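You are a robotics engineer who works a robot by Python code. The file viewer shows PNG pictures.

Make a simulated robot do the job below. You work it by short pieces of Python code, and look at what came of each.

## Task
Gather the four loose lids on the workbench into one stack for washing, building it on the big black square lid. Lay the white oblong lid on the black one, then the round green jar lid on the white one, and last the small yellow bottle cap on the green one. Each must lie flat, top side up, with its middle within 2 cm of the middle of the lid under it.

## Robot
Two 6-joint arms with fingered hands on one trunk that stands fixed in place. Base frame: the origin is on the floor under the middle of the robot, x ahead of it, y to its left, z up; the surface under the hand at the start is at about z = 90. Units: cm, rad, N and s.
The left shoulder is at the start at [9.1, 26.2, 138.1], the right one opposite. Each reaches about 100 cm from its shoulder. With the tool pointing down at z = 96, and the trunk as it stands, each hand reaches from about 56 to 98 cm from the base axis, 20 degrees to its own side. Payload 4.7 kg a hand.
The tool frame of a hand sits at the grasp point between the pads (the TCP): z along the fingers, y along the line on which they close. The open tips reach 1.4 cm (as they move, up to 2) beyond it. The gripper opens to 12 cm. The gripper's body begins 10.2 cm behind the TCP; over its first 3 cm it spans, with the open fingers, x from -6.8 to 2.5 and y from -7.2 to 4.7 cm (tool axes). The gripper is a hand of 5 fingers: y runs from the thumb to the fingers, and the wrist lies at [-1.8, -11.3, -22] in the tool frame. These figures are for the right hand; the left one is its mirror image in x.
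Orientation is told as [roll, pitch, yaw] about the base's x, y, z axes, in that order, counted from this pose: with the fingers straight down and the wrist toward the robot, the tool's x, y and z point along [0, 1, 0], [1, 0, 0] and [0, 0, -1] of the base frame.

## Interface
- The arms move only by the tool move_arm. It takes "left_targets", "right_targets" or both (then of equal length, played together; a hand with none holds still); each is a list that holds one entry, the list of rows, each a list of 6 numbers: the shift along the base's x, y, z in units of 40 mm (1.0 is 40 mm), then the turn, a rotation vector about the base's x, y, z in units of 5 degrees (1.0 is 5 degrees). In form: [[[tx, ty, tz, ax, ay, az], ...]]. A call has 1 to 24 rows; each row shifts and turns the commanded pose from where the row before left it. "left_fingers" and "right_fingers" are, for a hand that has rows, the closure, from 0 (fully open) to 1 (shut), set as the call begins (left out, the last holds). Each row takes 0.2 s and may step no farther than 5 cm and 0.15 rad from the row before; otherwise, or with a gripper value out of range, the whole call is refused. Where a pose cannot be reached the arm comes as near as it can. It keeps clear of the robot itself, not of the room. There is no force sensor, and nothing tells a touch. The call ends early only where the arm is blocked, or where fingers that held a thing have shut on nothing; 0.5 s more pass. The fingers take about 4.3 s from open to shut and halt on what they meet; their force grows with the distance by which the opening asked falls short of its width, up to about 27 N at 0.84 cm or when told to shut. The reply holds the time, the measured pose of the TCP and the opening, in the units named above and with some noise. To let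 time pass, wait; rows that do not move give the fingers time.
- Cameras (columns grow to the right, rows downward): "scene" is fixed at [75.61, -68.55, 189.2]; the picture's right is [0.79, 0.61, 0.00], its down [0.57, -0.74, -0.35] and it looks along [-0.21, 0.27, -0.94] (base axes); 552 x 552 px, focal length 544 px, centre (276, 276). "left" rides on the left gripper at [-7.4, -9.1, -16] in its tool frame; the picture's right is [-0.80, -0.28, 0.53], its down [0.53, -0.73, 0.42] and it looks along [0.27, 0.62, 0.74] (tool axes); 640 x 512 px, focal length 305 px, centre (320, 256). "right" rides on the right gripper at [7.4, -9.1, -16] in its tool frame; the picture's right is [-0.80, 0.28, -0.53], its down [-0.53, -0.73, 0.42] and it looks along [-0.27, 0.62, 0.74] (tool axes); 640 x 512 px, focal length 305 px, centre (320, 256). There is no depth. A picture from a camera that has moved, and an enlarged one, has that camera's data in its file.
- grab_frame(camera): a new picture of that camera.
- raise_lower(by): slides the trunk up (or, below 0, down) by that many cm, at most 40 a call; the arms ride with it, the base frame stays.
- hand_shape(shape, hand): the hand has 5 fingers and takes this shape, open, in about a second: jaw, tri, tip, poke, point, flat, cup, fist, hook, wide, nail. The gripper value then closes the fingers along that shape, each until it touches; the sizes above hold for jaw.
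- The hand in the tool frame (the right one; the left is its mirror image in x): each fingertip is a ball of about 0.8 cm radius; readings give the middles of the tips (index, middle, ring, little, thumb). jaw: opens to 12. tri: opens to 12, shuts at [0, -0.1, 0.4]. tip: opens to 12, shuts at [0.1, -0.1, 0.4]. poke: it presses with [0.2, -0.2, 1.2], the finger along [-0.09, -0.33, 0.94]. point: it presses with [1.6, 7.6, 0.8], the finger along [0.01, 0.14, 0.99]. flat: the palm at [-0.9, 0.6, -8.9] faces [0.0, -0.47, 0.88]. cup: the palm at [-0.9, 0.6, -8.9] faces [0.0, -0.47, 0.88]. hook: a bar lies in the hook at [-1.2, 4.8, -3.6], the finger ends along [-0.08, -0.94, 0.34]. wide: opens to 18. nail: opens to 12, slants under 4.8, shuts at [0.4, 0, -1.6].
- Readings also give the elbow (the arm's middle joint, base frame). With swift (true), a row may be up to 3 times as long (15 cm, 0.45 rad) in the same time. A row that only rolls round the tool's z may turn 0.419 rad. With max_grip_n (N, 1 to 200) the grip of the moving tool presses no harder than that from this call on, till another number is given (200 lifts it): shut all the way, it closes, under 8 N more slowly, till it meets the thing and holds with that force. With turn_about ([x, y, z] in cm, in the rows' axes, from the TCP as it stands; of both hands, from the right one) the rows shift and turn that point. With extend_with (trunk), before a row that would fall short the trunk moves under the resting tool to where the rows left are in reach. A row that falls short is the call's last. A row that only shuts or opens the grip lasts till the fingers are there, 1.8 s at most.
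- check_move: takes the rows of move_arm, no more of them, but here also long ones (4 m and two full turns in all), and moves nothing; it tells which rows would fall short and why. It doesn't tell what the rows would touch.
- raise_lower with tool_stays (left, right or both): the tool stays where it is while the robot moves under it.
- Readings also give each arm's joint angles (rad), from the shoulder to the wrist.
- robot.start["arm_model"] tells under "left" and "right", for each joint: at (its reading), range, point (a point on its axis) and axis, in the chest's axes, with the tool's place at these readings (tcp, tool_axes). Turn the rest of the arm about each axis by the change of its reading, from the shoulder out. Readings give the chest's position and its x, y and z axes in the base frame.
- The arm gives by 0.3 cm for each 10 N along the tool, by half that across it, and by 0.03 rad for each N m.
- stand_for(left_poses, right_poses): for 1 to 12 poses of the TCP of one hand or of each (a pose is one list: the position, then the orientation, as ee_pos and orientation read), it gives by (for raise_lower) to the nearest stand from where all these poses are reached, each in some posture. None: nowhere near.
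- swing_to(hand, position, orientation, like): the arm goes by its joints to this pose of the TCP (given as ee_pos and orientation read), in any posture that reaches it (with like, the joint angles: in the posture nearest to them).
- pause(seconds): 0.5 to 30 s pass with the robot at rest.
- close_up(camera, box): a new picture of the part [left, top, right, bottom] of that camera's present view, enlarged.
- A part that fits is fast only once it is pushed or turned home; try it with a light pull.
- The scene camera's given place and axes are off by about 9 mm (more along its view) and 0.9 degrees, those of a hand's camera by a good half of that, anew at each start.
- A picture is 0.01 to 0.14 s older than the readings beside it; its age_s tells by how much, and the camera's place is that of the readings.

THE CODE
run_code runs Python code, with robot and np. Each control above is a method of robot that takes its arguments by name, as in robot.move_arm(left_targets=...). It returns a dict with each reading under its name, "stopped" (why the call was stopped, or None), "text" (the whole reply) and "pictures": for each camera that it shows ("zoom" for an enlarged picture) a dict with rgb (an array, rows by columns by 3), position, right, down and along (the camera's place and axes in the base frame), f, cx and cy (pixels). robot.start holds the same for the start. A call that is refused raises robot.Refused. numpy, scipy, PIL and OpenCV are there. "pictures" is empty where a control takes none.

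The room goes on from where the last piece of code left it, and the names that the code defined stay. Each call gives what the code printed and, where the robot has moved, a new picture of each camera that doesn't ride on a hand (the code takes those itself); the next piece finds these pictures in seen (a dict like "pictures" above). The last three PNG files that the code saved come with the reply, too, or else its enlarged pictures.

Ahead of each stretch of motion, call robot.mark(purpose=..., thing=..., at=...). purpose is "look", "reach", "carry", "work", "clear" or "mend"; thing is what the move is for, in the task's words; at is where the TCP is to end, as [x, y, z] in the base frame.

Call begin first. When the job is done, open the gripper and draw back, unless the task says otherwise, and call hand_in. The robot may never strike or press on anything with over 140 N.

Request:
begin()

```text
The code runs in /workdir/runs/start0.
t: 0.0
left_ee_pos: [70.0, -11.79, 125.79]
left_orientation: [0.002, 0.003, 0.0]
left_grip_width: 11.98
left_shape: jaw
left_fingertips: [[-0.74, 6.86, 0.41], [1.25, 6.78, 0.6], [3.3, 6.9, 0.05], [5.06, 6.64, -2.22], [0.01, -6.85, 0.3]]
left_joint angles: [1.241, -0.367, 0.0, 1.426, -0.356, -1.988, 0.396]
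left_elbow: [41.69, 3.13, 122.7]
right_ee_pos: [43.29, -56.25, 104.67]
right_orientation: [0.002, 0.002, 0.0]
right_grip_width: 11.98
right_shape: jaw
right_fingertips: [[0.66, 6.82, 0.46], [-1.25, 6.75, 0.52], [-3.24, 6.85, 0.01], [-5.11, 6.72, -2.18], [0.03, -6.82, 0.3]]
right_joint angles: [-0.618, 1.859, 0.0, 2.176, 0.677, -0.454, 1.185]
right_elbow: [8.18, -68.12, 147.33]
trunk travel left (down, up): [-84.3, 9.7]
chest position: [0.45, -0.45, 136.53]
chest axes: [[1.0, -0.0002, -0.0035], [0.0002, 1.0, 0.0032], [0.0035, -0.0032, 1.0]]
at 0 s; pictures: scene
```

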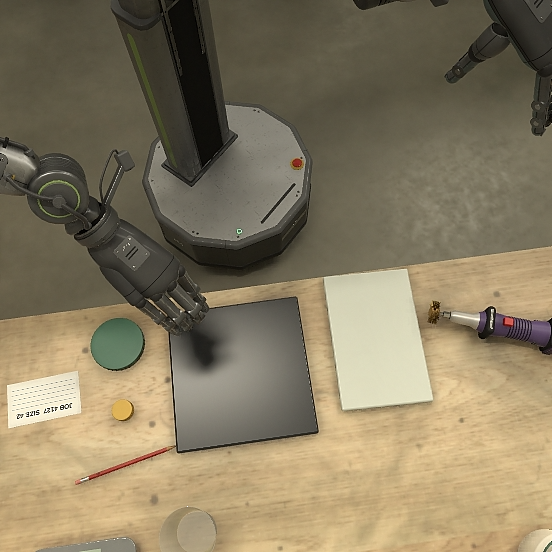

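```python
from PIL import Image
print(robot.start.keys())
print(robot.start['arm_model'])
p=robot.start['pictures']['scene']
print({k:v for k,v in p.items() if k!='rgb'})
def save(p,name,scale=1):
    im=Image.fromarray(np.asarray(p['rgb']).astype(np.uint8))
    if scale!=1: im=im.resize((int(im.width*scale),int(im.height*scale)),Image.LANCZOS)
    im.save(name)
save(p,'scene.png',2)
r=robot.grab_frame(camera='right'); pr0=r['pictures']['right']; save(pr0,'r.png',1.5)
l=robot.grab_frame(camera='left'); pl0=l['pictures']['left']; save(pl0,'l.png',1.5)
print({k:v for k,v in pr0.items() if k!='rgb'})
print({k:v for k,v in pl0.items() if k!='rgb'})
print(r['text'])
```

```text
dict_keys(['stopped', 'text', 't', 'left_ee_pos', 'left_orientation', 'left_grip_width', 'left_shape', 'left_fingertips', 'left_joint angles', 'left_elbow', 'right_ee_pos', 'right_orientation', 'right_grip_width', 'right_shape', 'right_fingertips', 'right_joint angles', 'right_elbow', 'trunk travel left (down, up)', 'chest position', 'chest axes', 'pictures', 'arm_model'])
{'left': {'at': [1.24075, -0.36652, 0.0, 1.42524, -0.35605, -1.98706, 0.39671], 'range': [[-1.15192, 2.96706], [-0.40143, 2.56563], [0.0, 0.0], [0.03491, 2.51327], [-2.86234, 2.86234], [-2.00713, 2.00713], [-3.00197, 3.00197]], 'point': [[6.53, 19.57, -0.01], [8.63, 26.68, 1.42], [18.18, 20.07, -3.98], [41.48, 3.73, -13.66], [48.16, -1.44, -6.72], [57.6, -9.17, 11.79], [60.93, -9.19, 7.42]], 'axis': [[0.001, -0.9563, -0.2924], [0.321, -0.2766, 0.9058], [0.0, 0.0, 0.0], [-0.5847, -0.8102, -0.0403], [-0.4257, 0.3487, -0.835], [-0.3074, -0.9236, -0.229], [-0.6063, 0.0046, 0.7952]], 'slides': [False, False, False, False, False, False, False], 'tcp': [69.07, -11.08, -10.17], 'tool_axes': [[0.0001, 1.0, -0.0057], [1.0, -0.0001, 0.0056], [0.0056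, -0.0057, -1.0]]}, 'right': {'at': [-0.61785, 1.85825, 0.0, 2.17625, 0.67649, -0.45361, 1.18421], 'range': [[-1.15192, 2.96706], [-0.40143, 2.56563], [0.0, 0.0], [0.03491, 2.51327], [-2.86234, 2.86234], [-2.00713, 2.00713], [-3.00197, 3.00197]], 'point': [[6.53, -18.68, 0.12], [5.23, -26.12, 0.53], [5.13, -38.38, 4.23], [7.52, -67.55, 11.08], [16.07, -66.22, 4.4], [31.07, -57.29, -9.27], [34.4, -57.32, -13.64]], 'axis': [[-0.001, -0.9544, 0.2986], [-0.817, 0.173, 0.55], [0.0, 0.0, 0.0], [0.5765, 0.2314, 0.7836], [0.6765, 0.4026, -0.6166], [0.7364, -0.374, 0.5637], [0.6065, -0.0043, -0.7951]], 'slides': [False, False, False, False, False, False, False], 'tcp': [42.54, -55.63, -31.24], 'tool_axes': [[0.0001, 1.0, -0.0054], [1.0, -0.0001, 0.0058], [0.0058, -0.0054, -1.0]]}}
{'position': array([ 75.61, -68.55, 189.2 ]), 'right': array([0.7917, 0.6109, 0.    ]), 'down': array([ 0.5731, -0.7426, -0.3465]), 'along': array([-0.2117,  0.2743, -0.938 ]), 'f': 543.8, 'cx': 276.0, 'cy': 276.0, 'age_s': 0.084}
{'position': array([ 34.29, -48.81, 120.76]), 'right': array([ 0.2793, -0.8045,  0.5242]), 'down': array([-0.7343, -0.5306, -0.4232]), 'along': array([ 0.6186, -0.2667, -0.739 ]), 'f': 304.7, 'cx': 320.0, 'cy': 256.0, 'age_s': 0.021}
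{'position': array([ 60.98, -19.37, 141.84]), 'right': array([-0.2801, -0.8033, -0.5257]), 'down': array([-0.7331,  0.5326, -0.423 ]), 'along': array([ 0.6197,  0.2669, -0.7381]), 'f': 304.7, 'cx': 320.0, 'cy': 256.0, 'age_s': 0.028}
taken
at 0 s; pictures: scene.png, r.png, l.png
```

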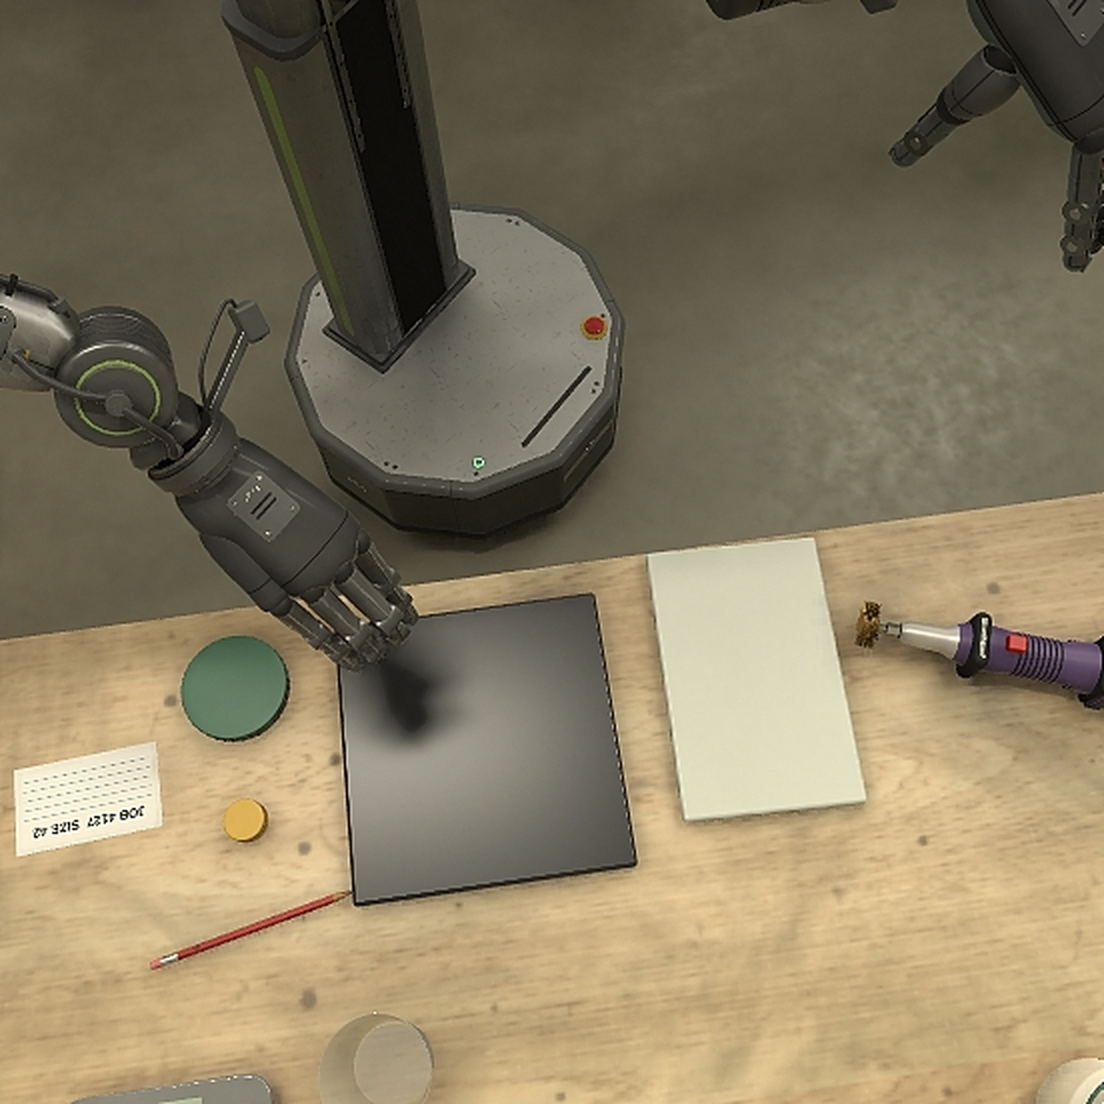

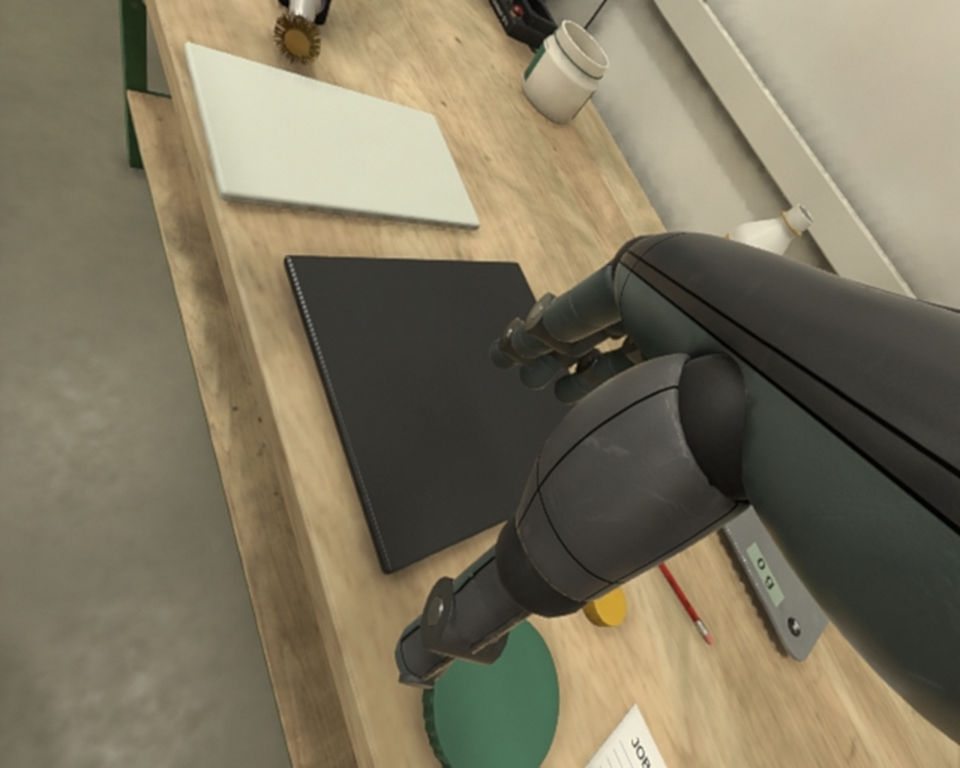

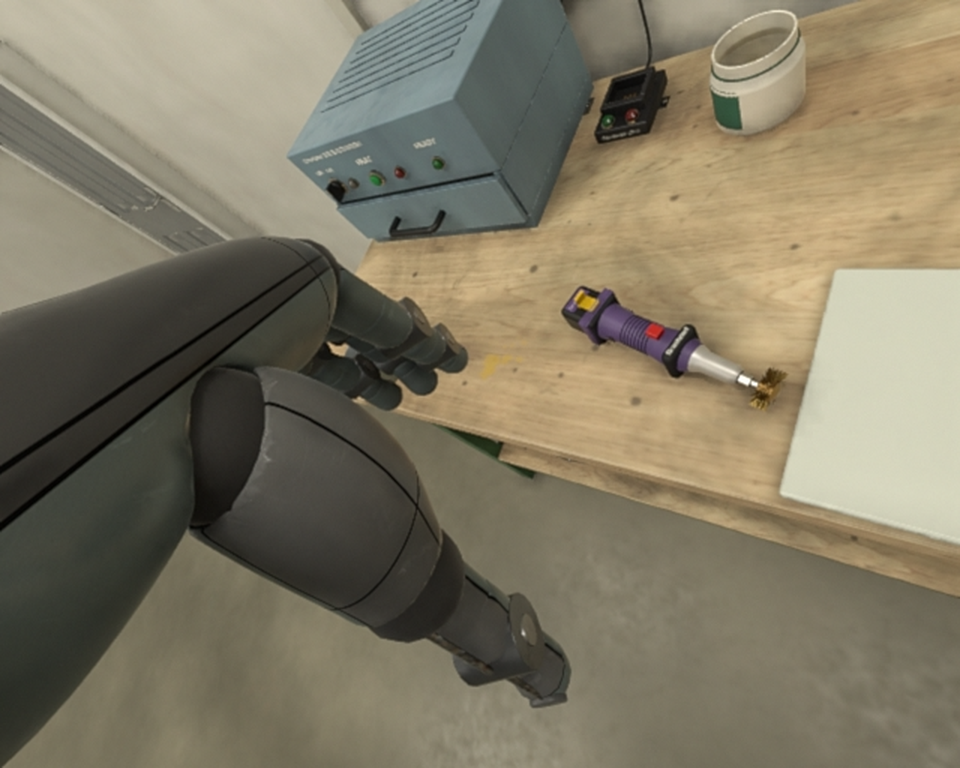

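```python
def zoom(cam,box,name):
    r=robot.close_up(camera=cam,box=box); z=r['pictures']['zoom']; save(z,name); 
    print(name,z['rgb'].shape,{k:v for k,v in z.items() if k!='rgb'})
    return z
zw=zoom('scene',[300,255,460,415],'zw.png')
zb=zoom('scene',[155,285,330,460],'zb.png')
zg=zoom('scene',[65,310,185,430],'zg.png')
def ray(p,u,v):
    d=np.array(p['along'])+np.array(p['right'])*(u-p['cx'])/p['f']+np.array(p['down'])*(v-p['cy'])/p['f']
    return np.array(p['position'],float),d/np.linalg.norm(d)
def onz(p,u,v,z):
    o,d=ray(p,u,v); return o+d*(z-o[2])/d[2]
def proj(p,X):
    d=np.array(X,float)-p['position']; a=d@p['along']
    return np.array([p['cx']+p['f']*(d@p['right'])/a,p['cy']+p['f']*(d@p['down'])/a])
def tri(*rays):
    A=np.zeros((3,3));b=np.zeros(3)
    for o,d in rays:
        M=np.eye(3)-np.outer(d,d);A+=M;b+=M@o
    X=np.linalg.solve(A,b)
    return X,[float(np.linalg.norm(np.cross(X-o,d))) for o,d in rays]
ps0=p
np.set_printoptions(precision=2,suppress=True)
for u,v in [(324,277),(407,269),(432,400),(342,409),(297,297),(318,432),(177,452),(117,344),(122,410),(0,319),(551,246)]:
    print((u,v),onz(p,u,v,91))
```

```text
zw.png (552, 552, 3) {'position': array([ 75.61, -68.55, 189.2 ]), 'right': array([0.7917, 0.6109, 0.    ]), 'down': array([ 0.5731, -0.7426, -0.3465]), 'along': array([-0.2117,  0.2743, -0.938 ]), 'f': 1876.2, 'cx': -82.8, 'cy': 72.4, 'age_s': 0.084}
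zb.png (552, 552, 3) {'position': array([ 75.61, -68.55, 189.2 ]), 'right': array([0.7917, 0.6109, 0.    ]), 'down': array([ 0.5731, -0.7426, -0.3465]), 'along': array([-0.2117,  0.2743, -0.938 ]), 'f': 1715.4, 'cx': 381.7, 'cy': -28.4, 'age_s': 0.084}
zg.png (552, 552, 3) {'position': array([ 75.61, -68.55, 189.2 ]), 'right': array([0.7917, 0.6109, 0.    ]), 'down': array([ 0.5731, -0.7426, -0.3465]), 'along': array([-0.2117,  0.2743, -0.938 ]), 'f': 2501.6, 'cx': 970.6, 'cy': -156.4, 'age_s': 0.084}
(324, 277) [ 60.88 -34.35  91.  ]
(407, 269) [ 72.63 -23.21  91.  ]
(432, 400) [ 89.72 -41.49  91.  ]
(342, 409) [ 77.97 -52.53  91.  ]
(297, 297) [ 59.2  -40.76  91.  ]
(318, 432) [ 76.92 -58.28  91.  ]
(177, 452) [ 59.68 -75.77  91.  ]
(117, 344) [ 38.43 -68.27  91.  ]
(122, 410) [ 47.33 -76.39  91.  ]
(0, 319) [ 17.81 -78.16  91.  ]
(551, 246) [92.39 -1.84 91.  ]
at 0 s; pictures: zw.png, zb.png, zg.png
```

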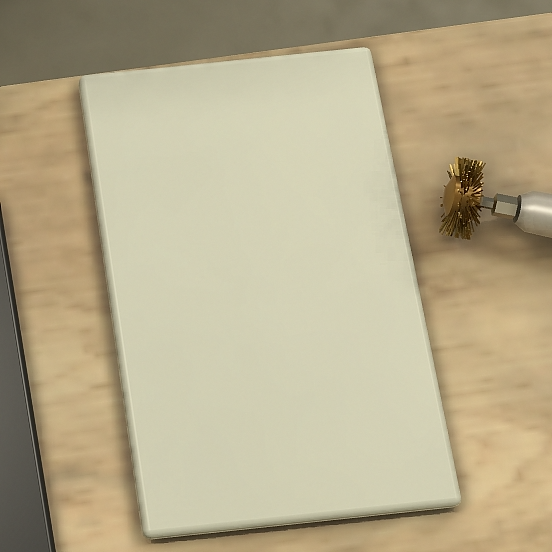

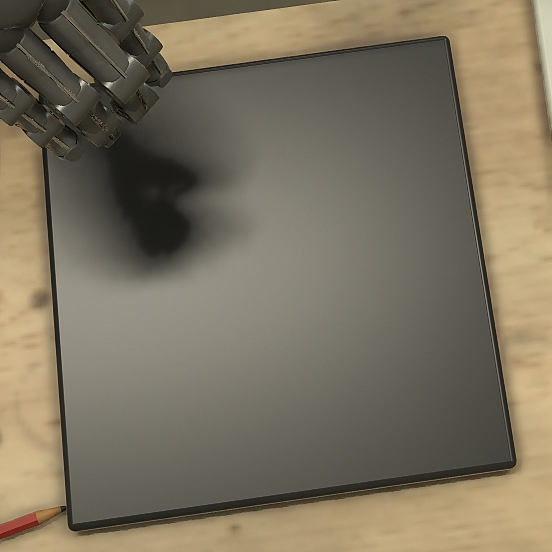

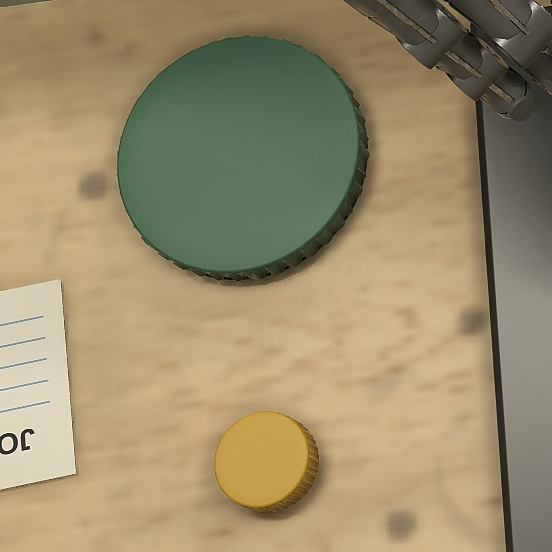

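```python
zrw=zoom('right',[110,10,340,194],'zrw.png')
zlw=zoom('left',[440,160,640,380],'zlw.png')
zrg=zoom('right',[230,340,445,512],'zrg.png')
```

```text
zrw.png (512, 640, 3) {'position': array([ 34.29, -48.81, 120.76]), 'right': array([ 0.28, -0.8 ,  0.52]), 'down': array([-0.73, -0.53, -0.42]), 'along': array([ 0.62, -0.27, -0.74]), 'f': 848.0, 'cx': 584.3, 'cy': 684.5, 'age_s': 0.021}
zlw.png (512, 640, 3) {'position': array([ 60.98, -19.37, 141.84]), 'right': array([-0.28, -0.8 , -0.53]), 'down': array([-0.73,  0.53, -0.42]), 'along': array([ 0.62,  0.27, -0.74]), 'f': 709.2, 'cx': -104.7, 'cy': 223.4, 'age_s': 0.028}
zrg.png (512, 640, 3) {'position': array([ 34.29, -48.81, 120.76]), 'right': array([ 0.28, -0.8 ,  0.52]), 'down': array([-0.73, -0.53, -0.42]), 'along': array([ 0.62, -0.27, -0.74]), 'f': 907.1, 'cx': 267.9, 'cy': -250.0, 'age_s': 0.021}
at 0 s; pictures: zrw.png, zlw.png, zrg.png
```

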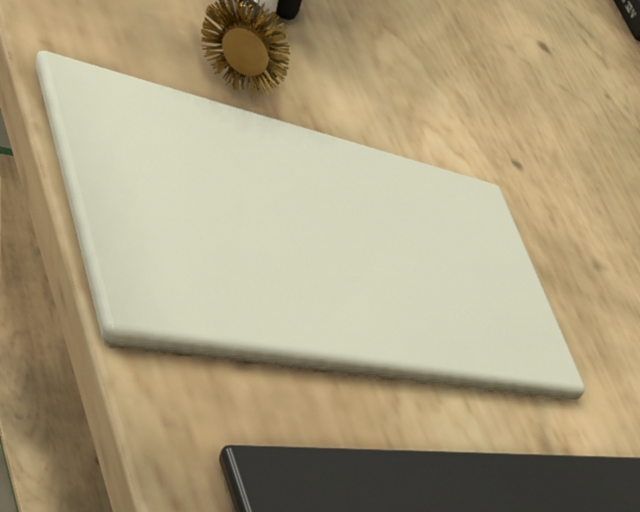

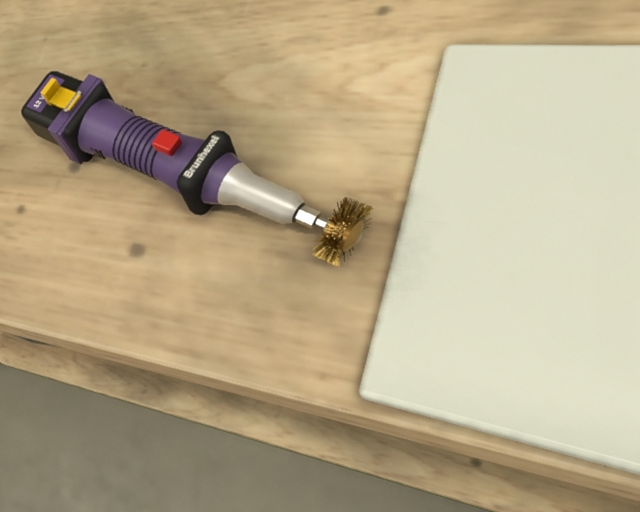

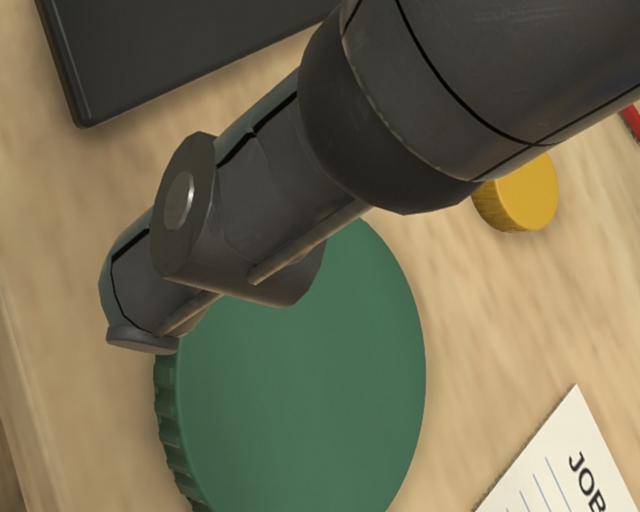

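```python
from scipy.spatial.transform import Rotation as Rot
from scipy.optimize import least_squares
obs={
'A':[('s',zw,81,76),('r',zrw,108,330)],
'B':[('s',zw,371,47),('r',zrw,42,51),('l',zlw,361,393)],
'C':[('s',zw,461,500),('r',zrw,499,185),('l',zlw,446,45)],
'D':[('s',zw,146,532),('r',zrw,584,388)],
'E':[('s',zb,449,37),('r',zrw,226,446)],
'F':[('s',zb,515,463),('r',pr0,517/1.5,263/1.5)],
'card':[('s',zg,76,474),('r',zrg,576,384)],
'eraser':[('s',ps0,152/2,965/2),('r',pr0,709/1.5,641/1.5)],
'btn':[('s',ps0,1016/2,642/2),('l',zlw,166,141)],
'k1':[('s',ps0,993/2,588/2),('l',zlw,137,250)],
'k2':[('s',ps0,922/2,841/2),('l',zlw,384,10),('r',zrw,516,164)],
}
for k,o in obs.items():
    X,e=tri(*[ray(pp,u,v) for c,pp,u,v in o]); print(k,X,np.round(e,2))
```

```text
A [ 60.86 -34.62  91.18] [0.13 0.13]
B [ 72.19 -24.32  92.14] [0.83 0.36 0.7 ]
C [ 89.26 -42.16  92.07] [0.73 0.43 0.71]
D [ 78.   -52.71  91.28] [0.14 0.14]
E [ 59.24 -40.84  91.11] [0.13 0.13]
F [ 76.89 -58.39  91.02] [0.17 0.17]
card [ 41.58 -81.33  90.04] [0.16 0.16]
eraser [ 49.13 -90.11  90.22] [0.1 0.1]
btn [ 91.56 -24.09  97.34] [0.68 0.68]
k1 [ 88.15 -18.25  92.1 ] [0.74 0.74]
k2 [ 95.05 -41.93  90.97] [0.75 0.82 0.51]
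at 0 s; pictures: none, as the robot has not moved
```

```python
z1=zoom('right',[130,105,230,185],'z1.png')
z2=zoom('scene',[295,375,375,455],'z2.png')
z3=zoom('scene',[412,0,552,140],'z3.png')
```

```text
z1.png (512, 640, 3) {'position': array([ 34.29, -48.81, 120.76]), 'right': array([ 0.28, -0.8 ,  0.52]), 'down': array([-0.73, -0.53, -0.42]), 'along': array([ 0.62, -0.27, -0.74]), 'f': 1950.3, 'cx': 1216.0, 'cy': 966.4, 'age_s': 0.021}
z2.png (552, 552, 3) {'position': array([ 75.61, -68.55, 189.2 ]), 'right': array([0.79, 0.61, 0.  ]), 'down': array([ 0.57, -0.74, -0.35]), 'along': array([-0.21,  0.27, -0.94]), 'f': 3752.4, 'cx': -131.1, 'cy': -683.1, 'age_s': 0.084}
z3.png (552, 552, 3) {'position': array([ 75.61, -68.55, 189.2 ]), 'right': array([0.79, 0.61, 0.  ]), 'down': array([ 0.57, -0.74, -0.35]), 'along': array([-0.21,  0.27, -0.94]), 'f': 2144.2, 'cx': -536.2, 'cy': 1088.2, 'age_s': 0.084}
at 0 s; pictures: z1.png, z2.png, z3.png
```

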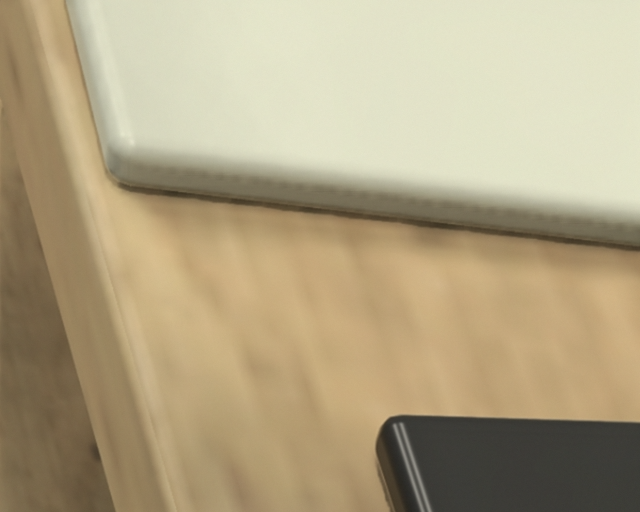

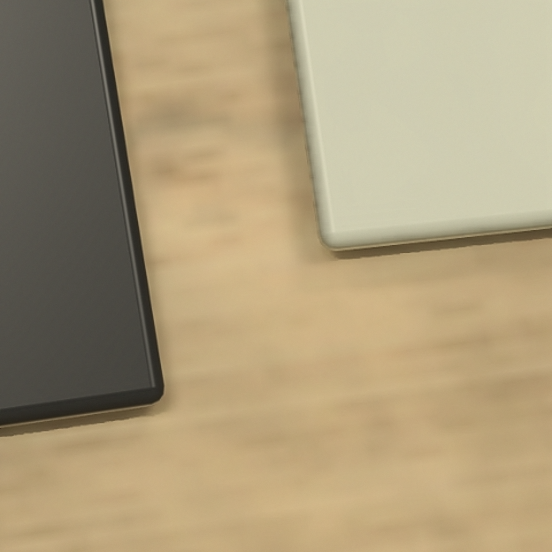

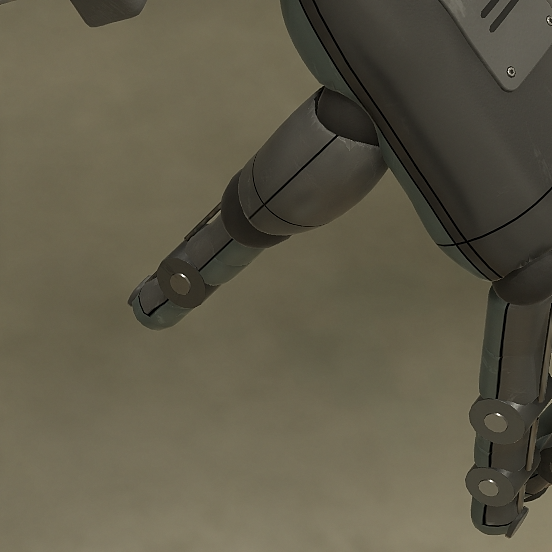

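```python
R0=np.array([[0,1,0],[1,0,0],[0,0,-1]],float).T
def Rtool(o): return Rot.from_euler('xyz',o).as_matrix()@R0
def ori(R): return Rot.from_matrix(R@R0.T).as_euler('xyz')
S=robot.start
RL=Rtool(S['left_orientation']); PL=np.array(S['left_ee_pos'])
RR=Rtool(S['right_orientation']); PR=np.array(S['right_ee_pos'])
for t in S['left_fingertips']:
    X=PL+RL@np.array(t); print('L',t,proj(z3,X),proj(pl0,X)*1.5)
for t in S['right_fingertips']:
    X=PR+RR@np.array(t); print('R',t,proj(zb,X),proj(pr0,X)*1.5,proj(zrg,X))
def onplane(p,u,v,P0,n):
    o,d=ray(p,u,v); return o+d*((P0-o)@n)/(d@n)
for nm,(u,v),x in [('ttip',(152,308),0),('tIP',(181,283),1.0),('tMCP',(258,210),0),('tbase',(345,125),0),('itip',(492,515),-0.7),('iDIP',(488,488),-1.6),('iPIP',(495,422),-1.6),('iMCP',(520,275),-0.7)]:
    for xx in (x,-x):
        X=onplane(z3,u,v,PL+RL[:,0]*xx,RL[:,0]); print(nm,RL.T@(X-PL))
print(tri(ray(z3,181,283),ray(pl0,528/1.5,630/1.5)))
X,_=tri(ray(z3,181,283),ray(pl0,528/1.5,630/1.5));print(RL.T@(X-PL))
```

```text
L [-0.74, 6.86, 0.41] [470.67 551.65] [455.49 364.33]
L [1.25, 6.78, 0.6] [493.49 515.53] [428.46 387.22]
L [3.3, 6.9, 0.05] [531.42 469.13] [392.38 401.42]
L [5.06, 6.64, -2.22] [579.65 391.1 ] [337.51 405.56]
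L [0.01, -6.85, 0.3] [146.41 339.16] [535.69 661.38]
R [0.66, 6.82, 0.46] [144.34  72.45] [502.82 364.64] [ 313.19 -288.43]
R [-1.25, 6.75, 0.52] [119.37 100.18] [530.19 385.54] [ 367.51 -246.94]
R [-3.24, 6.85, 0.01] [ 93.88 128.5 ] [565.   399.82] [ 436.6  -218.61]
R [-5.11, 6.72, -2.18] [ 60.04 144.6 ] [620.56 403.78] [ 546.86 -210.74]
R [0.03, -6.82, 0.3] [-59.34 -69.76] [420.3 658.4] [149.42 294.6 ]
ttip [ 0.   -7.13 -1.16]
ttip [ 0.   -7.13 -1.16]
tIP [ 1.   -6.76 -1.79]
tIP [-1.   -6.33 -3.93]
tMCP [ 0.   -5.21 -7.26]
tMCP [ 0.   -5.21 -7.26]
tbase [  0.    -3.92 -11.72]
tbase [  0.    -3.92 -11.72]
itip [-0.7   6.68 -1.55]
itip [0.7  6.72 0.01]
iDIP [-1.6   6.03 -3.5 ]
iDIP [ 1.6   6.07 -0.01]
iPIP [-1.6   4.97 -6.1 ]
iPIP [ 1.6   4.94 -2.76]
iMCP [ -0.7    3.02 -10.67]
iMCP [ 0.7   2.96 -9.35]
(array([ 63.53, -13.74, 130.31]), [0.42808717772585825, 0.42808717772587424])
[-1.95 -6.49 -4.51]
at 0 s; pictures: none, as the robot has not moved
```

```python
import cv2
def overlay_tips(p,rd,hand,name,extra=None):
    im=np.ascontiguousarray(np.asarray(p['rgb']).astype(np.uint8)).copy()
    im=np.clip(255*(im/255.)**0.7,0,255).astype(np.uint8)
    R=Rtool(rd[hand+'_orientation']);P=np.array(rd[hand+'_ee_pos'])
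    for t in rd[hand+'_fingertips']:
        X=P+R@np.array(t)
        v=X-p['position'];v/=np.linalg.norm(v);a=np.cross(v,[0.3,0.1,1]);a/=np.linalg.norm(a);b=np.cross(v,a)
        pts=np.array([proj(p,X+0.8*(np.cos(th)*a+np.sin(th)*b)) for th in np.linspace(0,2*np.pi,40)])
        cv2.polylines(im,[np.round(pts*16).astype(np.int32)],True,(255,0,0),1,cv2.LINE_AA,4)
    if extra:
        for poly in extra:
            pts=np.array([proj(p,X) for X in poly]);cv2.polylines(im,[np.round(pts*16).astype(np.int32)],True,(0,0,255),1,cv2.LINE_AA,4)
    Image.fromarray(im).save(name)
zf1=zoom('right',[305,180,425,280],'t.png');overlay_tips(zf1,S,'right','o1.png')
zf2=zoom('right',[235,365,355,475],'t.png');overlay_tips(zf2,S,'right','o2.png')
zf3=zoom('scene',[135,265,225,355],'t.png');overlay_tips(zf3,S,'right','o3.png')
import os;os.remove('t.png')
```

```text
t.png (512, 640, 3) {'position': array([ 34.29, -48.81, 120.76]), 'right': array([ 0.28, -0.8 ,  0.52]), 'down': array([-0.73, -0.53, -0.42]), 'along': array([ 0.62, -0.27, -0.74]), 'f': 1560.3, 'cx': 89.6, 'cy': 389.1, 'age_s': 0.021}
t.png (512, 640, 3) {'position': array([ 34.29, -48.81, 120.76]), 'right': array([ 0.28, -0.8 ,  0.52]), 'down': array([-0.73, -0.53, -0.42]), 'along': array([ 0.62, -0.27, -0.74]), 'f': 1418.4, 'cx': 436.4, 'cy': -507.3, 'age_s': 0.021}
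t.png (552, 552, 3) {'position': array([ 75.61, -68.55, 189.2 ]), 'right': array([0.79, 0.61, 0.  ]), 'down': array([ 0.57, -0.74, -0.35]), 'along': array([-0.21,  0.27, -0.94]), 'f': 3335.5, 'cx': 864.8, 'cy': 67.5, 'age_s': 0.084}
at 0 s; pictures: o1.png, o2.png, o3.png
```

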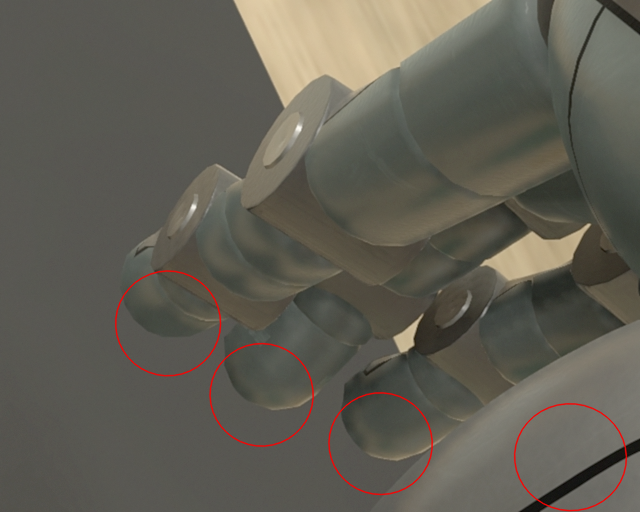

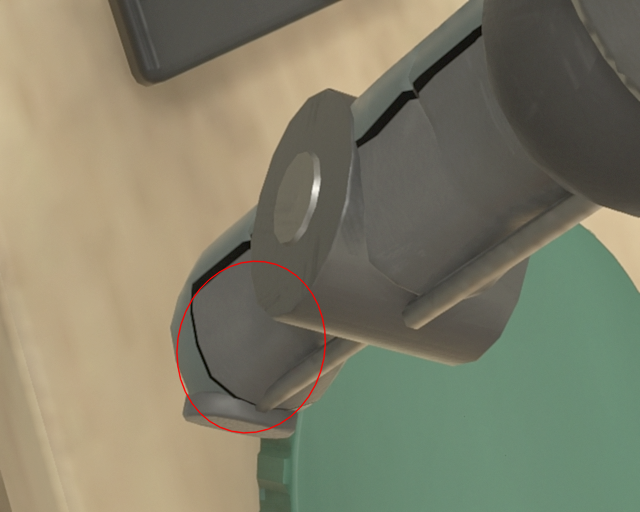

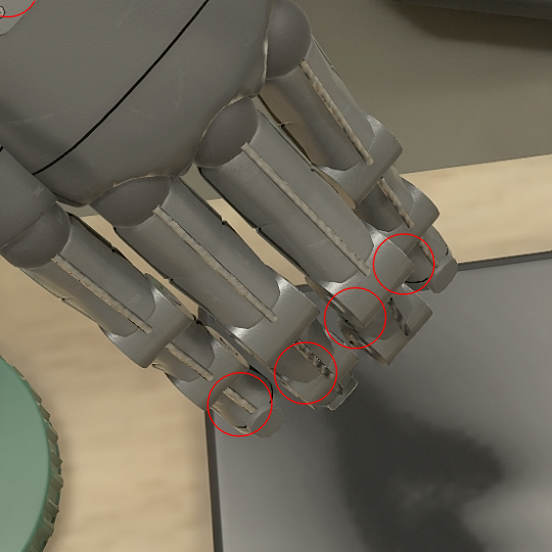

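```python
zl1=zoom('left',[215,180,335,280],'t.png');overlay_tips(zl1,S,'left','o1.png')
zl2=zoom('left',[285,375,405,485],'t.png');overlay_tips(zl2,S,'left','o2.png')
zl3=zoom('scene',[432,35,552,155],'t.png');overlay_tips(zl3,S,'left','o3.png')
os.remove('t.png')
```

```text
t.png (512, 640, 3) {'position': array([ 60.98, -19.37, 141.84]), 'right': array([-0.28, -0.8 , -0.53]), 'down': array([-0.73,  0.53, -0.42]), 'along': array([ 0.62,  0.27, -0.74]), 'f': 1560.3, 'cx': 550.4, 'cy': 389.1, 'age_s': 0.028}
t.png (512, 640, 3) {'position': array([ 60.98, -19.37, 141.84]), 'right': array([-0.28, -0.8 , -0.53]), 'down': array([-0.73,  0.53, -0.42]), 'along': array([ 0.62,  0.27, -0.74]), 'f': 1418.4, 'cx': 203.6, 'cy': -553.9, 'age_s': 0.028}
t.png (552, 552, 3) {'position': array([ 75.61, -68.55, 189.2 ]), 'right': array([0.79, 0.61, 0.  ]), 'down': array([ 0.57, -0.74, -0.35]), 'along': array([-0.21,  0.27, -0.94]), 'f': 2501.6, 'cx': -717.6, 'cy': 1108.6, 'age_s': 0.084}
at 0 s; pictures: o1.png, o2.png, o3.png
```

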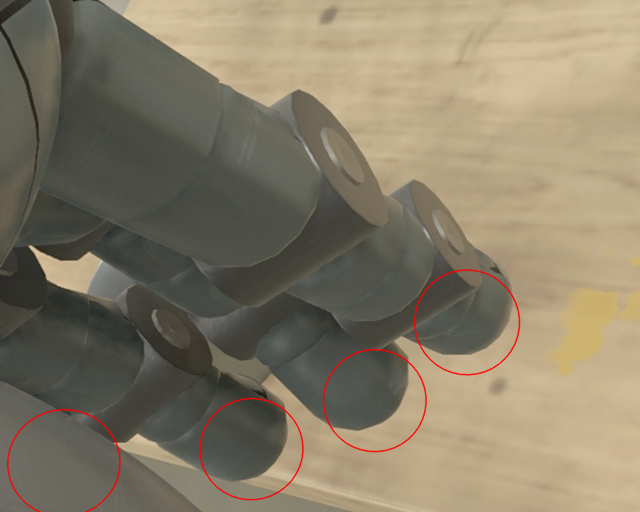

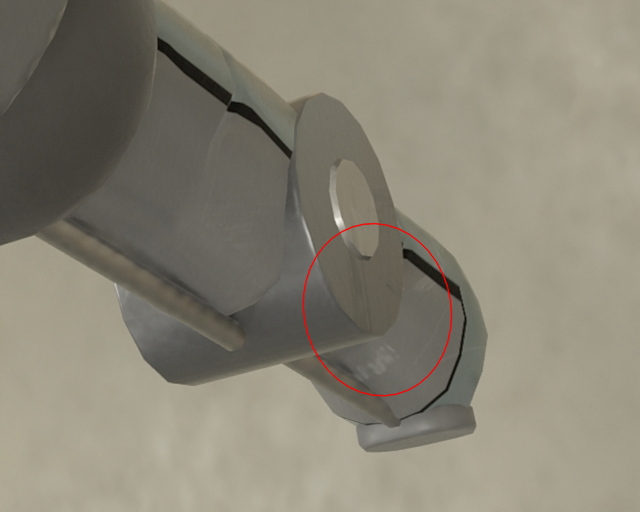

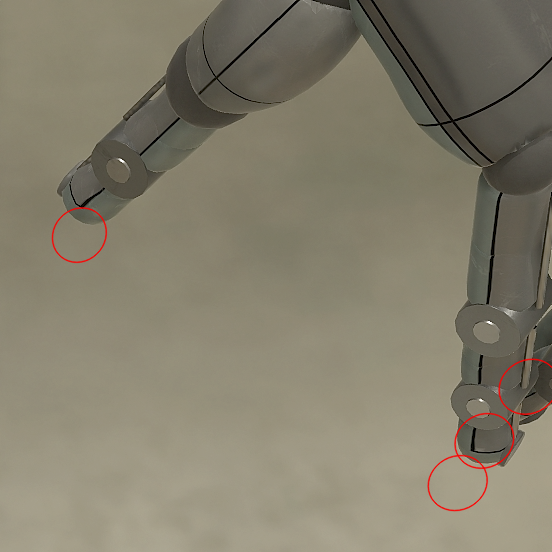

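```python
def corr(p,c):
    # c: 6 params in camera axes (shift, rotvec)
    Rc=np.array([p['right'],p['down'],p['along']]).T
    q=dict(p); q['position']=np.array(p['position'])+Rc@c[:3]
    Rn=Rc@Rot.from_rotvec(c[3:]).as_matrix()
    q['right'],q['down'],q['along']=Rn.T
    return q
tipobs=[('r',zf1,S,'right',0,172,286,4),('r',zf1,S,'right',1,276,358,4),('r',zf1,S,'right',2,394,408,4),('r',zf2,S,'right',4,252,328,7),
('s',zf3,S,'right',0,425,262,6),('s',zf3,S,'right',2,326,375,6),('s',zf3,S,'right',3,252,403,6),
('l',zl1,S,'left',0,460,303,4),('l',zl1,S,'left',1,357,379,4),('l',zl1,S,'left',2,236,430,4),('l',zl2,S,'left',4,406,338,7),
('s',zl3,S,'left',4,90,195,5),('s',zl3,S,'left',0,487,436,5)]
obs['brush']=[('s',zw,451,197),('r',zrw,245,51),('l',zlw,353,236)]
keys=list(obs)
X0=np.array([tri(*[ray(pp,u,v) for c,pp,u,v in obs[k]])[0] for k in keys])
def unpack(x):
    return {'s':x[:6],'r':x[6:12],'l':x[12:18]},x[18:21],x[21:24],x[24:27],x[27:].reshape(-1,3)
def res(x):
    C,of,ot,zs,X=unpack(x);r=[]
    r+=list(C['s'][:3]/np.array([.5,.5,.9]))+list(C['s'][3:]/0.009)
    for c in 'rl': r+=list(C[c][:3]/np.array([.3,.3,.5]))+list(C[c][3:]/0.0055)
    r+=list(of/0.25)+list(ot/0.25)
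    for c,pp,rd,h,i,u,v,sg in tipobs:
        o=(ot if i==4 else of)*np.array([1 if h=='right' else -1,1,1])
        Xt=np.array(rd[h+'_ee_pos'])+Rtool(rd[h+'_orientation'])@(np.array(rd[h+'_fingertips'][i])+o)
        r+=list((proj(corr(pp,C[c]),Xt)-[u,v])/sg)
    for k,Xk in zip(keys,X):
        for c,pp,u,v in obs[k]:
            sg=pp['f']*(0.0012 if c=='s' else 0.003)
            r+=list((proj(corr(pp,C[c]),Xk)-[u,v])/sg)
        if k in 'ABCD': r.append((Xk[2]-zs[1])/0.05)
        if k in 'EFGH': r.append((Xk[2]-zs[2])/0.05)
        if k in('card','k1','k2') or k.startswith('kn'): r.append((Xk[2]-zs[0])/0.03)
    r.append((zs[0]-90)/0.6)
    return np.array(r)
x0=np.r_[np.zeros(24),90,91,91,X0.ravel()]
sol=least_squares(res,x0)
C,of,ot,zs,X=unpack(sol.x)
cov=np.linalg.inv(sol.jac.T@sol.jac);sd=np.sqrt(np.diag(cov))
np.set_printoptions(precision=3)
print(sol.cost,len(sol.fun)-len(x0),C,of,ot,zs,sd[24:27])
np.set_printoptions(precision=2)
PT=dict(zip(keys,X))
for k,s_ in zip(keys,sd[27:].reshape(-1,3)): print(k,PT[k],s_)
for a,b in ['AB','DC','AD','BC','EF']: d=PT[b]-PT[a];print(a,b,np.linalg.norm(d),np.degrees(np.arctan2(d[1],d[0])))
print(sol.fun)
```

```text
13.910528484934401 53 {'s': array([ 0.107,  0.303,  0.84 , -0.001, -0.007,  0.013]), 'r': array([ 0.009,  0.29 ,  0.146, -0.005,  0.004,  0.003]), 'l': array([-0.144,  0.191,  0.694,  0.   , -0.001,  0.005])} [-0.12   0.122 -0.24 ] [-0.026 -0.088 -0.067] [90.12  91.19  90.998] [0.244 0.239 0.254]
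A [ 60.55 -35.33  91.18] [0.21 0.11 0.24]
B [ 72.36 -24.46  91.19] [0.22 0.12 0.24]
C [ 89.32 -42.51  91.19] [0.26 0.13 0.24]
D [ 77.44 -53.39  91.19] [0.24 0.14 0.24]
E [ 58.94 -41.45  91.  ] [0.21 0.12 0.25]
F [ 76.29 -59.01  91.  ] [0.24 0.15 0.25]
card [ 41.05 -81.52  90.12] [0.19 0.26 0.24]
eraser [ 48.49 -90.31  90.29] [0.21 0.29 0.29]
btn [ 91.92 -24.15  95.63] [0.27 0.16 0.35]
k1 [ 88.56 -18.16  90.12] [0.27 0.16 0.25]
k2 [ 95.1  -42.34  90.12] [0.29 0.13 0.24]
brush [ 80.35 -29.69  92.79] [0.24 0.12 0.27]
A B 16.05077132047724 42.619580588209494
D C 16.109672536793358 42.47141483561233
A D 24.723779237495 -46.91425497118589
B C 24.765983703800373 -46.77889274116902
E F 24.680895492907652 -45.33896099335877
[ 0.21  0.61  0.93 -0.1  -0.78  1.44  0.03  0.97  0.29 -0.94  0.67  0.55
 -0.48  0.64  1.39  0.07 -0.12  0.87 -0.48  0.49 -0.96 -0.1  -0.35 -0.27
  1.63  0.11 -0.86  0.19 -0.43 -0.05 -0.57 -0.21 -0.72 -0.32 -0.54 -0.59
  0.72  0.13 -0.77 -0.93  1.34  0.5  -0.09  0.46 -0.58  0.25  0.14  0.36
  0.51  0.74 -0.19 -0.35  0.29 -0.24 -0.14 -0.86  0.37 -0.46 -0.   -0.54
 -0.57  0.07  0.29  0.46 -0.49 -0.34  0.53  0.4   0.05  0.13 -0.07  0.07
  0.19  0.02  0.11  0.04 -0.05  0.12  0.05 -0.11 -0.    0.04 -0.2  -0.05
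 -0.24 -0.07 -0.06 -0.17 -0.01  0.52  0.09  0.24  0.45  0.17 -0.03  0.22
  0.09 -0.11 -0.01 -0.13 -0.11 -0.01  0.26 -0.02  0.16  0.51  0.4   0.09
  0.02 -0.15 -0.56  0.23  0.37 -0.3  -0.38  0.2 ]
at 0 s; pictures: none, as the robot has not moved
```

```python
cs=lambda p:corr(p,C['s']); cr=lambda p:corr(p,C['r']); cl=lambda p:corr(p,C['l'])
PT['G']=onz(cs(zb),68,526,91.0); PT['H']=onz(cr(zrg),84,122,91.0)
for a,b in ['EF','HG','HE','GF']: d=PT[b]-PT[a];print(a,b,np.linalg.norm(d),np.degrees(np.arctan2(d[1],d[0])))
BC=sum(PT[k] for k in 'EFGH')/4; WC=sum(PT[k] for k in 'ABCD')/4
print('black',BC,'white',WC)
def fitcirc(sets,x0):
    def f(x):
        r=[]
        for p_,pts in sets:
            for u,v in pts: r.append(np.linalg.norm(onz(p_,u,v,x[2])[:2]-x[:2])-x[3])
        return r
    s=least_squares(f,x0);return s.x,np.abs(s.fun).max()
def ortho(p,c,z,half,ppc=20,ang=0):
    n=int(2*half*ppc); a=np.array([np.cos(ang),np.sin(ang),0]); b=np.array([np.sin(ang),-np.cos(ang),0])
    g=(np.arange(n)+0.5)/ppc-half
    U,V=np.meshgrid(g,g); X=np.array([c[0],c[1],z])+U[...,None]*a+V[...,None]*b
    d=X-p['position'];al=d@p['along']
    mx=(p['cx']+p['f']*(d@p['right'])/al-0.5).astype(np.float32);my=(p['cy']+p['f']*(d@p['down'])/al-0.5).astype(np.float32)
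    return cv2.remap(np.asarray(p['rgb']).astype(np.uint8),mx,my,cv2.INTER_CUBIC)
G,e=fitcirc([(cs(zg),[(119,165),(250,37),(358,140),(228,271),(152,80),(328,70),(325,228),(150,241)]),(cr(zrg),[(426,375),(362,220),(386,510),(177,380),(204,505),(408,285)])],[38,-68,91.5,4.7]);print('green',G,e)
Y,e=fitcirc([(cs(zg),[(215,463),(266,411),(308,455),(258,507)]),(cr(zrg),[(559,195),(532,231),(495,183),(548,156)])],[47,-76,91.5,1.9]);print('yellow',Y,e)
zg2=zoom('scene',[82,309,152,379],'zg2.png'); zy2=zoom('scene',[92,380,152,440],'zy2.png'); zy3=zoom('right',[365,370,445,434],'zy3.png')
print(robot.stand_for(right_poses=[[76.3,-40.4,92,0,0,0.747],[60.2,-60.3,93,0,0,0.78],[38,-68.6,92,0,0,0],[47,-76.7,92,0,0,0]])['text'])
```

```text
E F 24.680895492907652 -45.33896099335877
H G 24.81258443199948 -45.84552678673007
H E 24.254074585077603 44.46971090419023
G F 24.47336144211075 44.77745968979882
black [ 58.94 -58.79  91.  ] white [ 74.92 -38.92  91.19]
green [ 37.91 -68.47  91.34   4.77] 0.13312559509750344
yellow [ 46.79 -76.67  91.52   1.78] 0.03666364227482144
zg2.png (552, 552, 3) {'position': array([ 75.61, -68.55, 189.2 ]), 'right': array([0.79, 0.61, 0.  ]), 'down': array([ 0.57, -0.74, -0.35]), 'along': array([-0.21,  0.27, -0.94]), 'f': 4288.4, 'cx': 1529.8, 'cy': -260.2, 'age_s': 0.084}
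zy2.png (552, 552, 3) {'position': array([ 75.61, -68.55, 189.2 ]), 'right': array([0.79, 0.61, 0.  ]), 'down': array([ 0.57, -0.74, -0.35]), 'along': array([-0.21,  0.27, -0.94]), 'f': 5003.2, 'cx': 1692.8, 'cy': -956.8, 'age_s': 0.084}
zy3.png (512, 640, 3) {'position': array([ 34.29, -48.81, 120.76]), 'right': array([ 0.28, -0.8 ,  0.52]), 'down': array([-0.73, -0.53, -0.42]), 'along': array([ 0.62, -0.27, -0.74]), 'f': 2437.9, 'cx': -360.0, 'cy': -912.0, 'age_s': 0.021}
by: 0.0
at 0 s; pictures: scene, zg2.png, zy2.png, zy3.png
```

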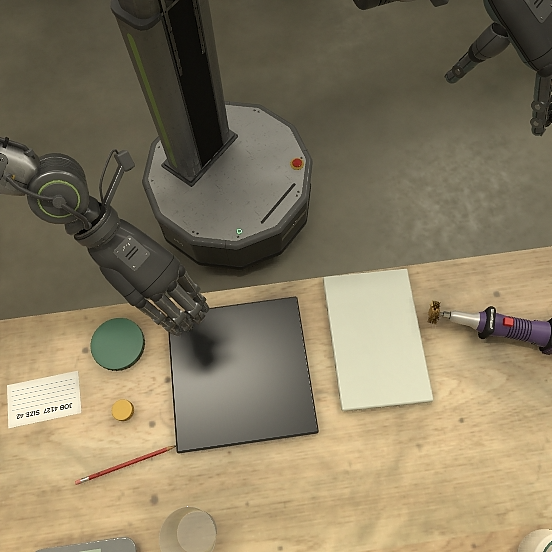

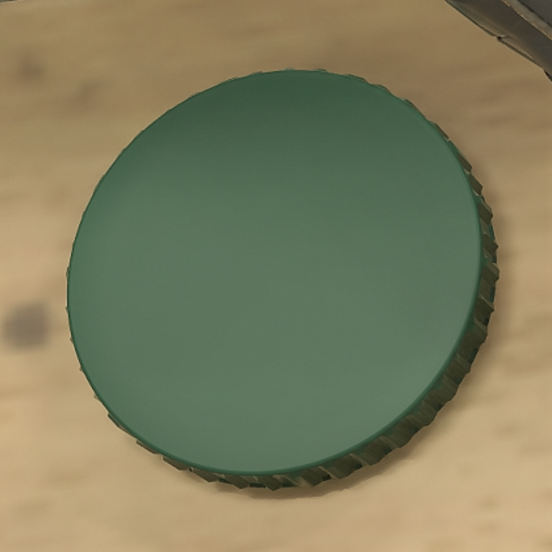

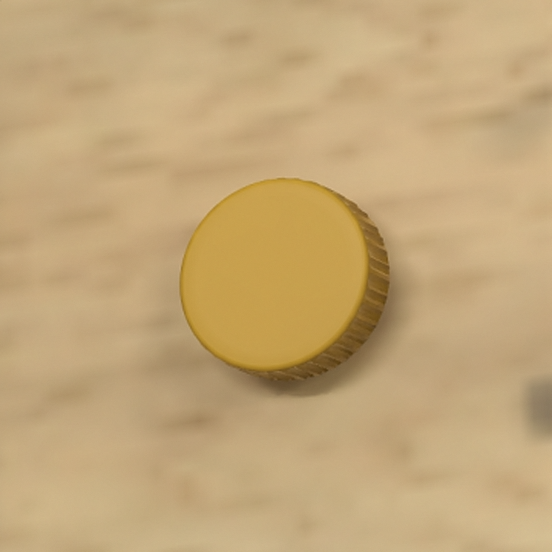

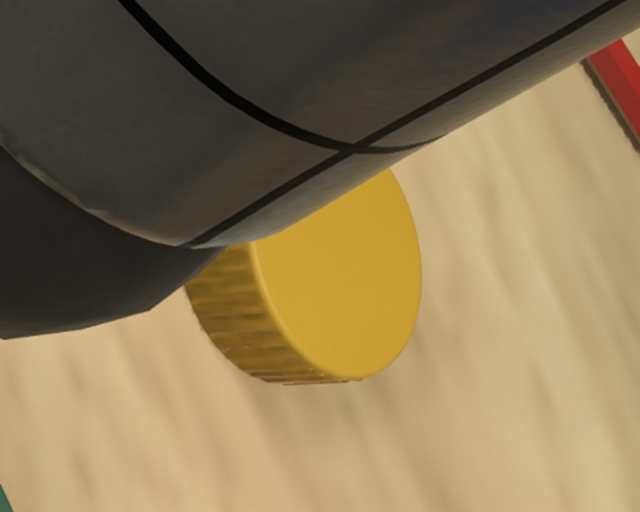

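```python
from scipy.interpolate import PchipInterpolator
from scipy.spatial.transform import Slerp
cmdP=np.array(S['right_ee_pos'],float); cmdR=Rtool([0,0,0])
def plan(P1,R1=None,via=None,n=None,step=3.5,P0=None,Rs=None,rot_end=1.0,rot_start=0.0):
    P0=cmdP if P0 is None else P0; Rs=cmdR if Rs is None else Rs
    R1=Rs if R1 is None else R1
    ctrl=np.array([P0]+list(via or [])+[P1],float)
    from scipy.special import comb
    t=np.linspace(0,1,400);m=len(ctrl)-1
    B=sum(comb(m,i)*((1-t)**(m-i)*t**i)[:,None]*ctrl[i] for i in range(m+1))
    L=np.r_[0,np.cumsum(np.linalg.norm(np.diff(B,axis=0),axis=1))]
    rv=Rot.from_matrix(R1@Rs.T).as_rotvec()
    if n is None: n=int(max(2,np.ceil(1.5*L[-1]/step),np.ceil(1.5*np.linalg.norm(rv)/(rot_end-rot_start)/0.125)))
    n=min(n,24)
    s=np.linspace(0,1,n+1);s=3*s**2-2*s**3
    Ps=np.array([np.interp(s*L[-1],L,B[:,k]) for k in range(3)]).T if L[-1]>1e-6 else np.tile(P0,(n+1,1))
    sr=np.clip((s-rot_start)/(rot_end-rot_start),0,1)
    return [list(map(float,np.r_[(Ps[i+1]-Ps[i])/4,np.degrees(rv*(sr[i+1]-sr[i]))/5])) for i in range(n)]
def show(r):
    for k in ['t','stopped','right_ee_pos','right_orientation','right_grip_width','right_shape','right_fingertips','right_joint angles','right_elbow','chest position']: print(k,r.get(k))
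    R=Rtool(r['right_orientation']);P=np.array(r['right_ee_pos'])
    print('tips base',np.array([P+R@np.array(t) for t in r['right_fingertips']]).round(2).tolist())
    print('cmd',cmdP,ori(cmdR).round(3).tolist(),'err',P-cmdP)
def go(P1,R1=None,fingers=None,grip=None,**kw):
    global cmdP,cmdR,last
    rows=plan(np.array(P1,float),R1,**kw);a=dict(right_targets=[rows])
    if fingers is not None:a['right_fingers']=fingers
    if grip is not None:a['max_grip_n']=grip
    last=robot.move_arm(**a)
    cmdP=np.array(P1,float); cmdR=cmdR if R1 is None else R1
    show(last)
    if last['stopped']: print(last['text'])
    return last
yawW=np.radians(42.85); uW=np.array([np.cos(yawW),np.sin(yawW),0]); wW=np.array([np.sin(yawW),-np.cos(yawW),0])
Pg=WC+2.0*wW; Pg[2]=97; Rg=Rtool([0,0,yawW])
rows=plan(Pg,Rg,via=[[Pg[0]-4,Pg[1]-2,103]])
print(len(rows),Pg)
print(robot.check_move(right_targets=[rows+[[0,0,-7/4,0,0,0]]])['text'])
```

```text
17 [ 76.28 -40.39  97.  ]
every row is in reach
right fingertips at the last pose, as now bent (base frame): [[80.5, -35.3, 89.9], [81.8, -36.7, 89.8], [83.3, -38.1, 90.3], [84.3, -39.6, 92.5], [70.9, -45.1, 90.0]]
at 0 s; pictures: scene
```

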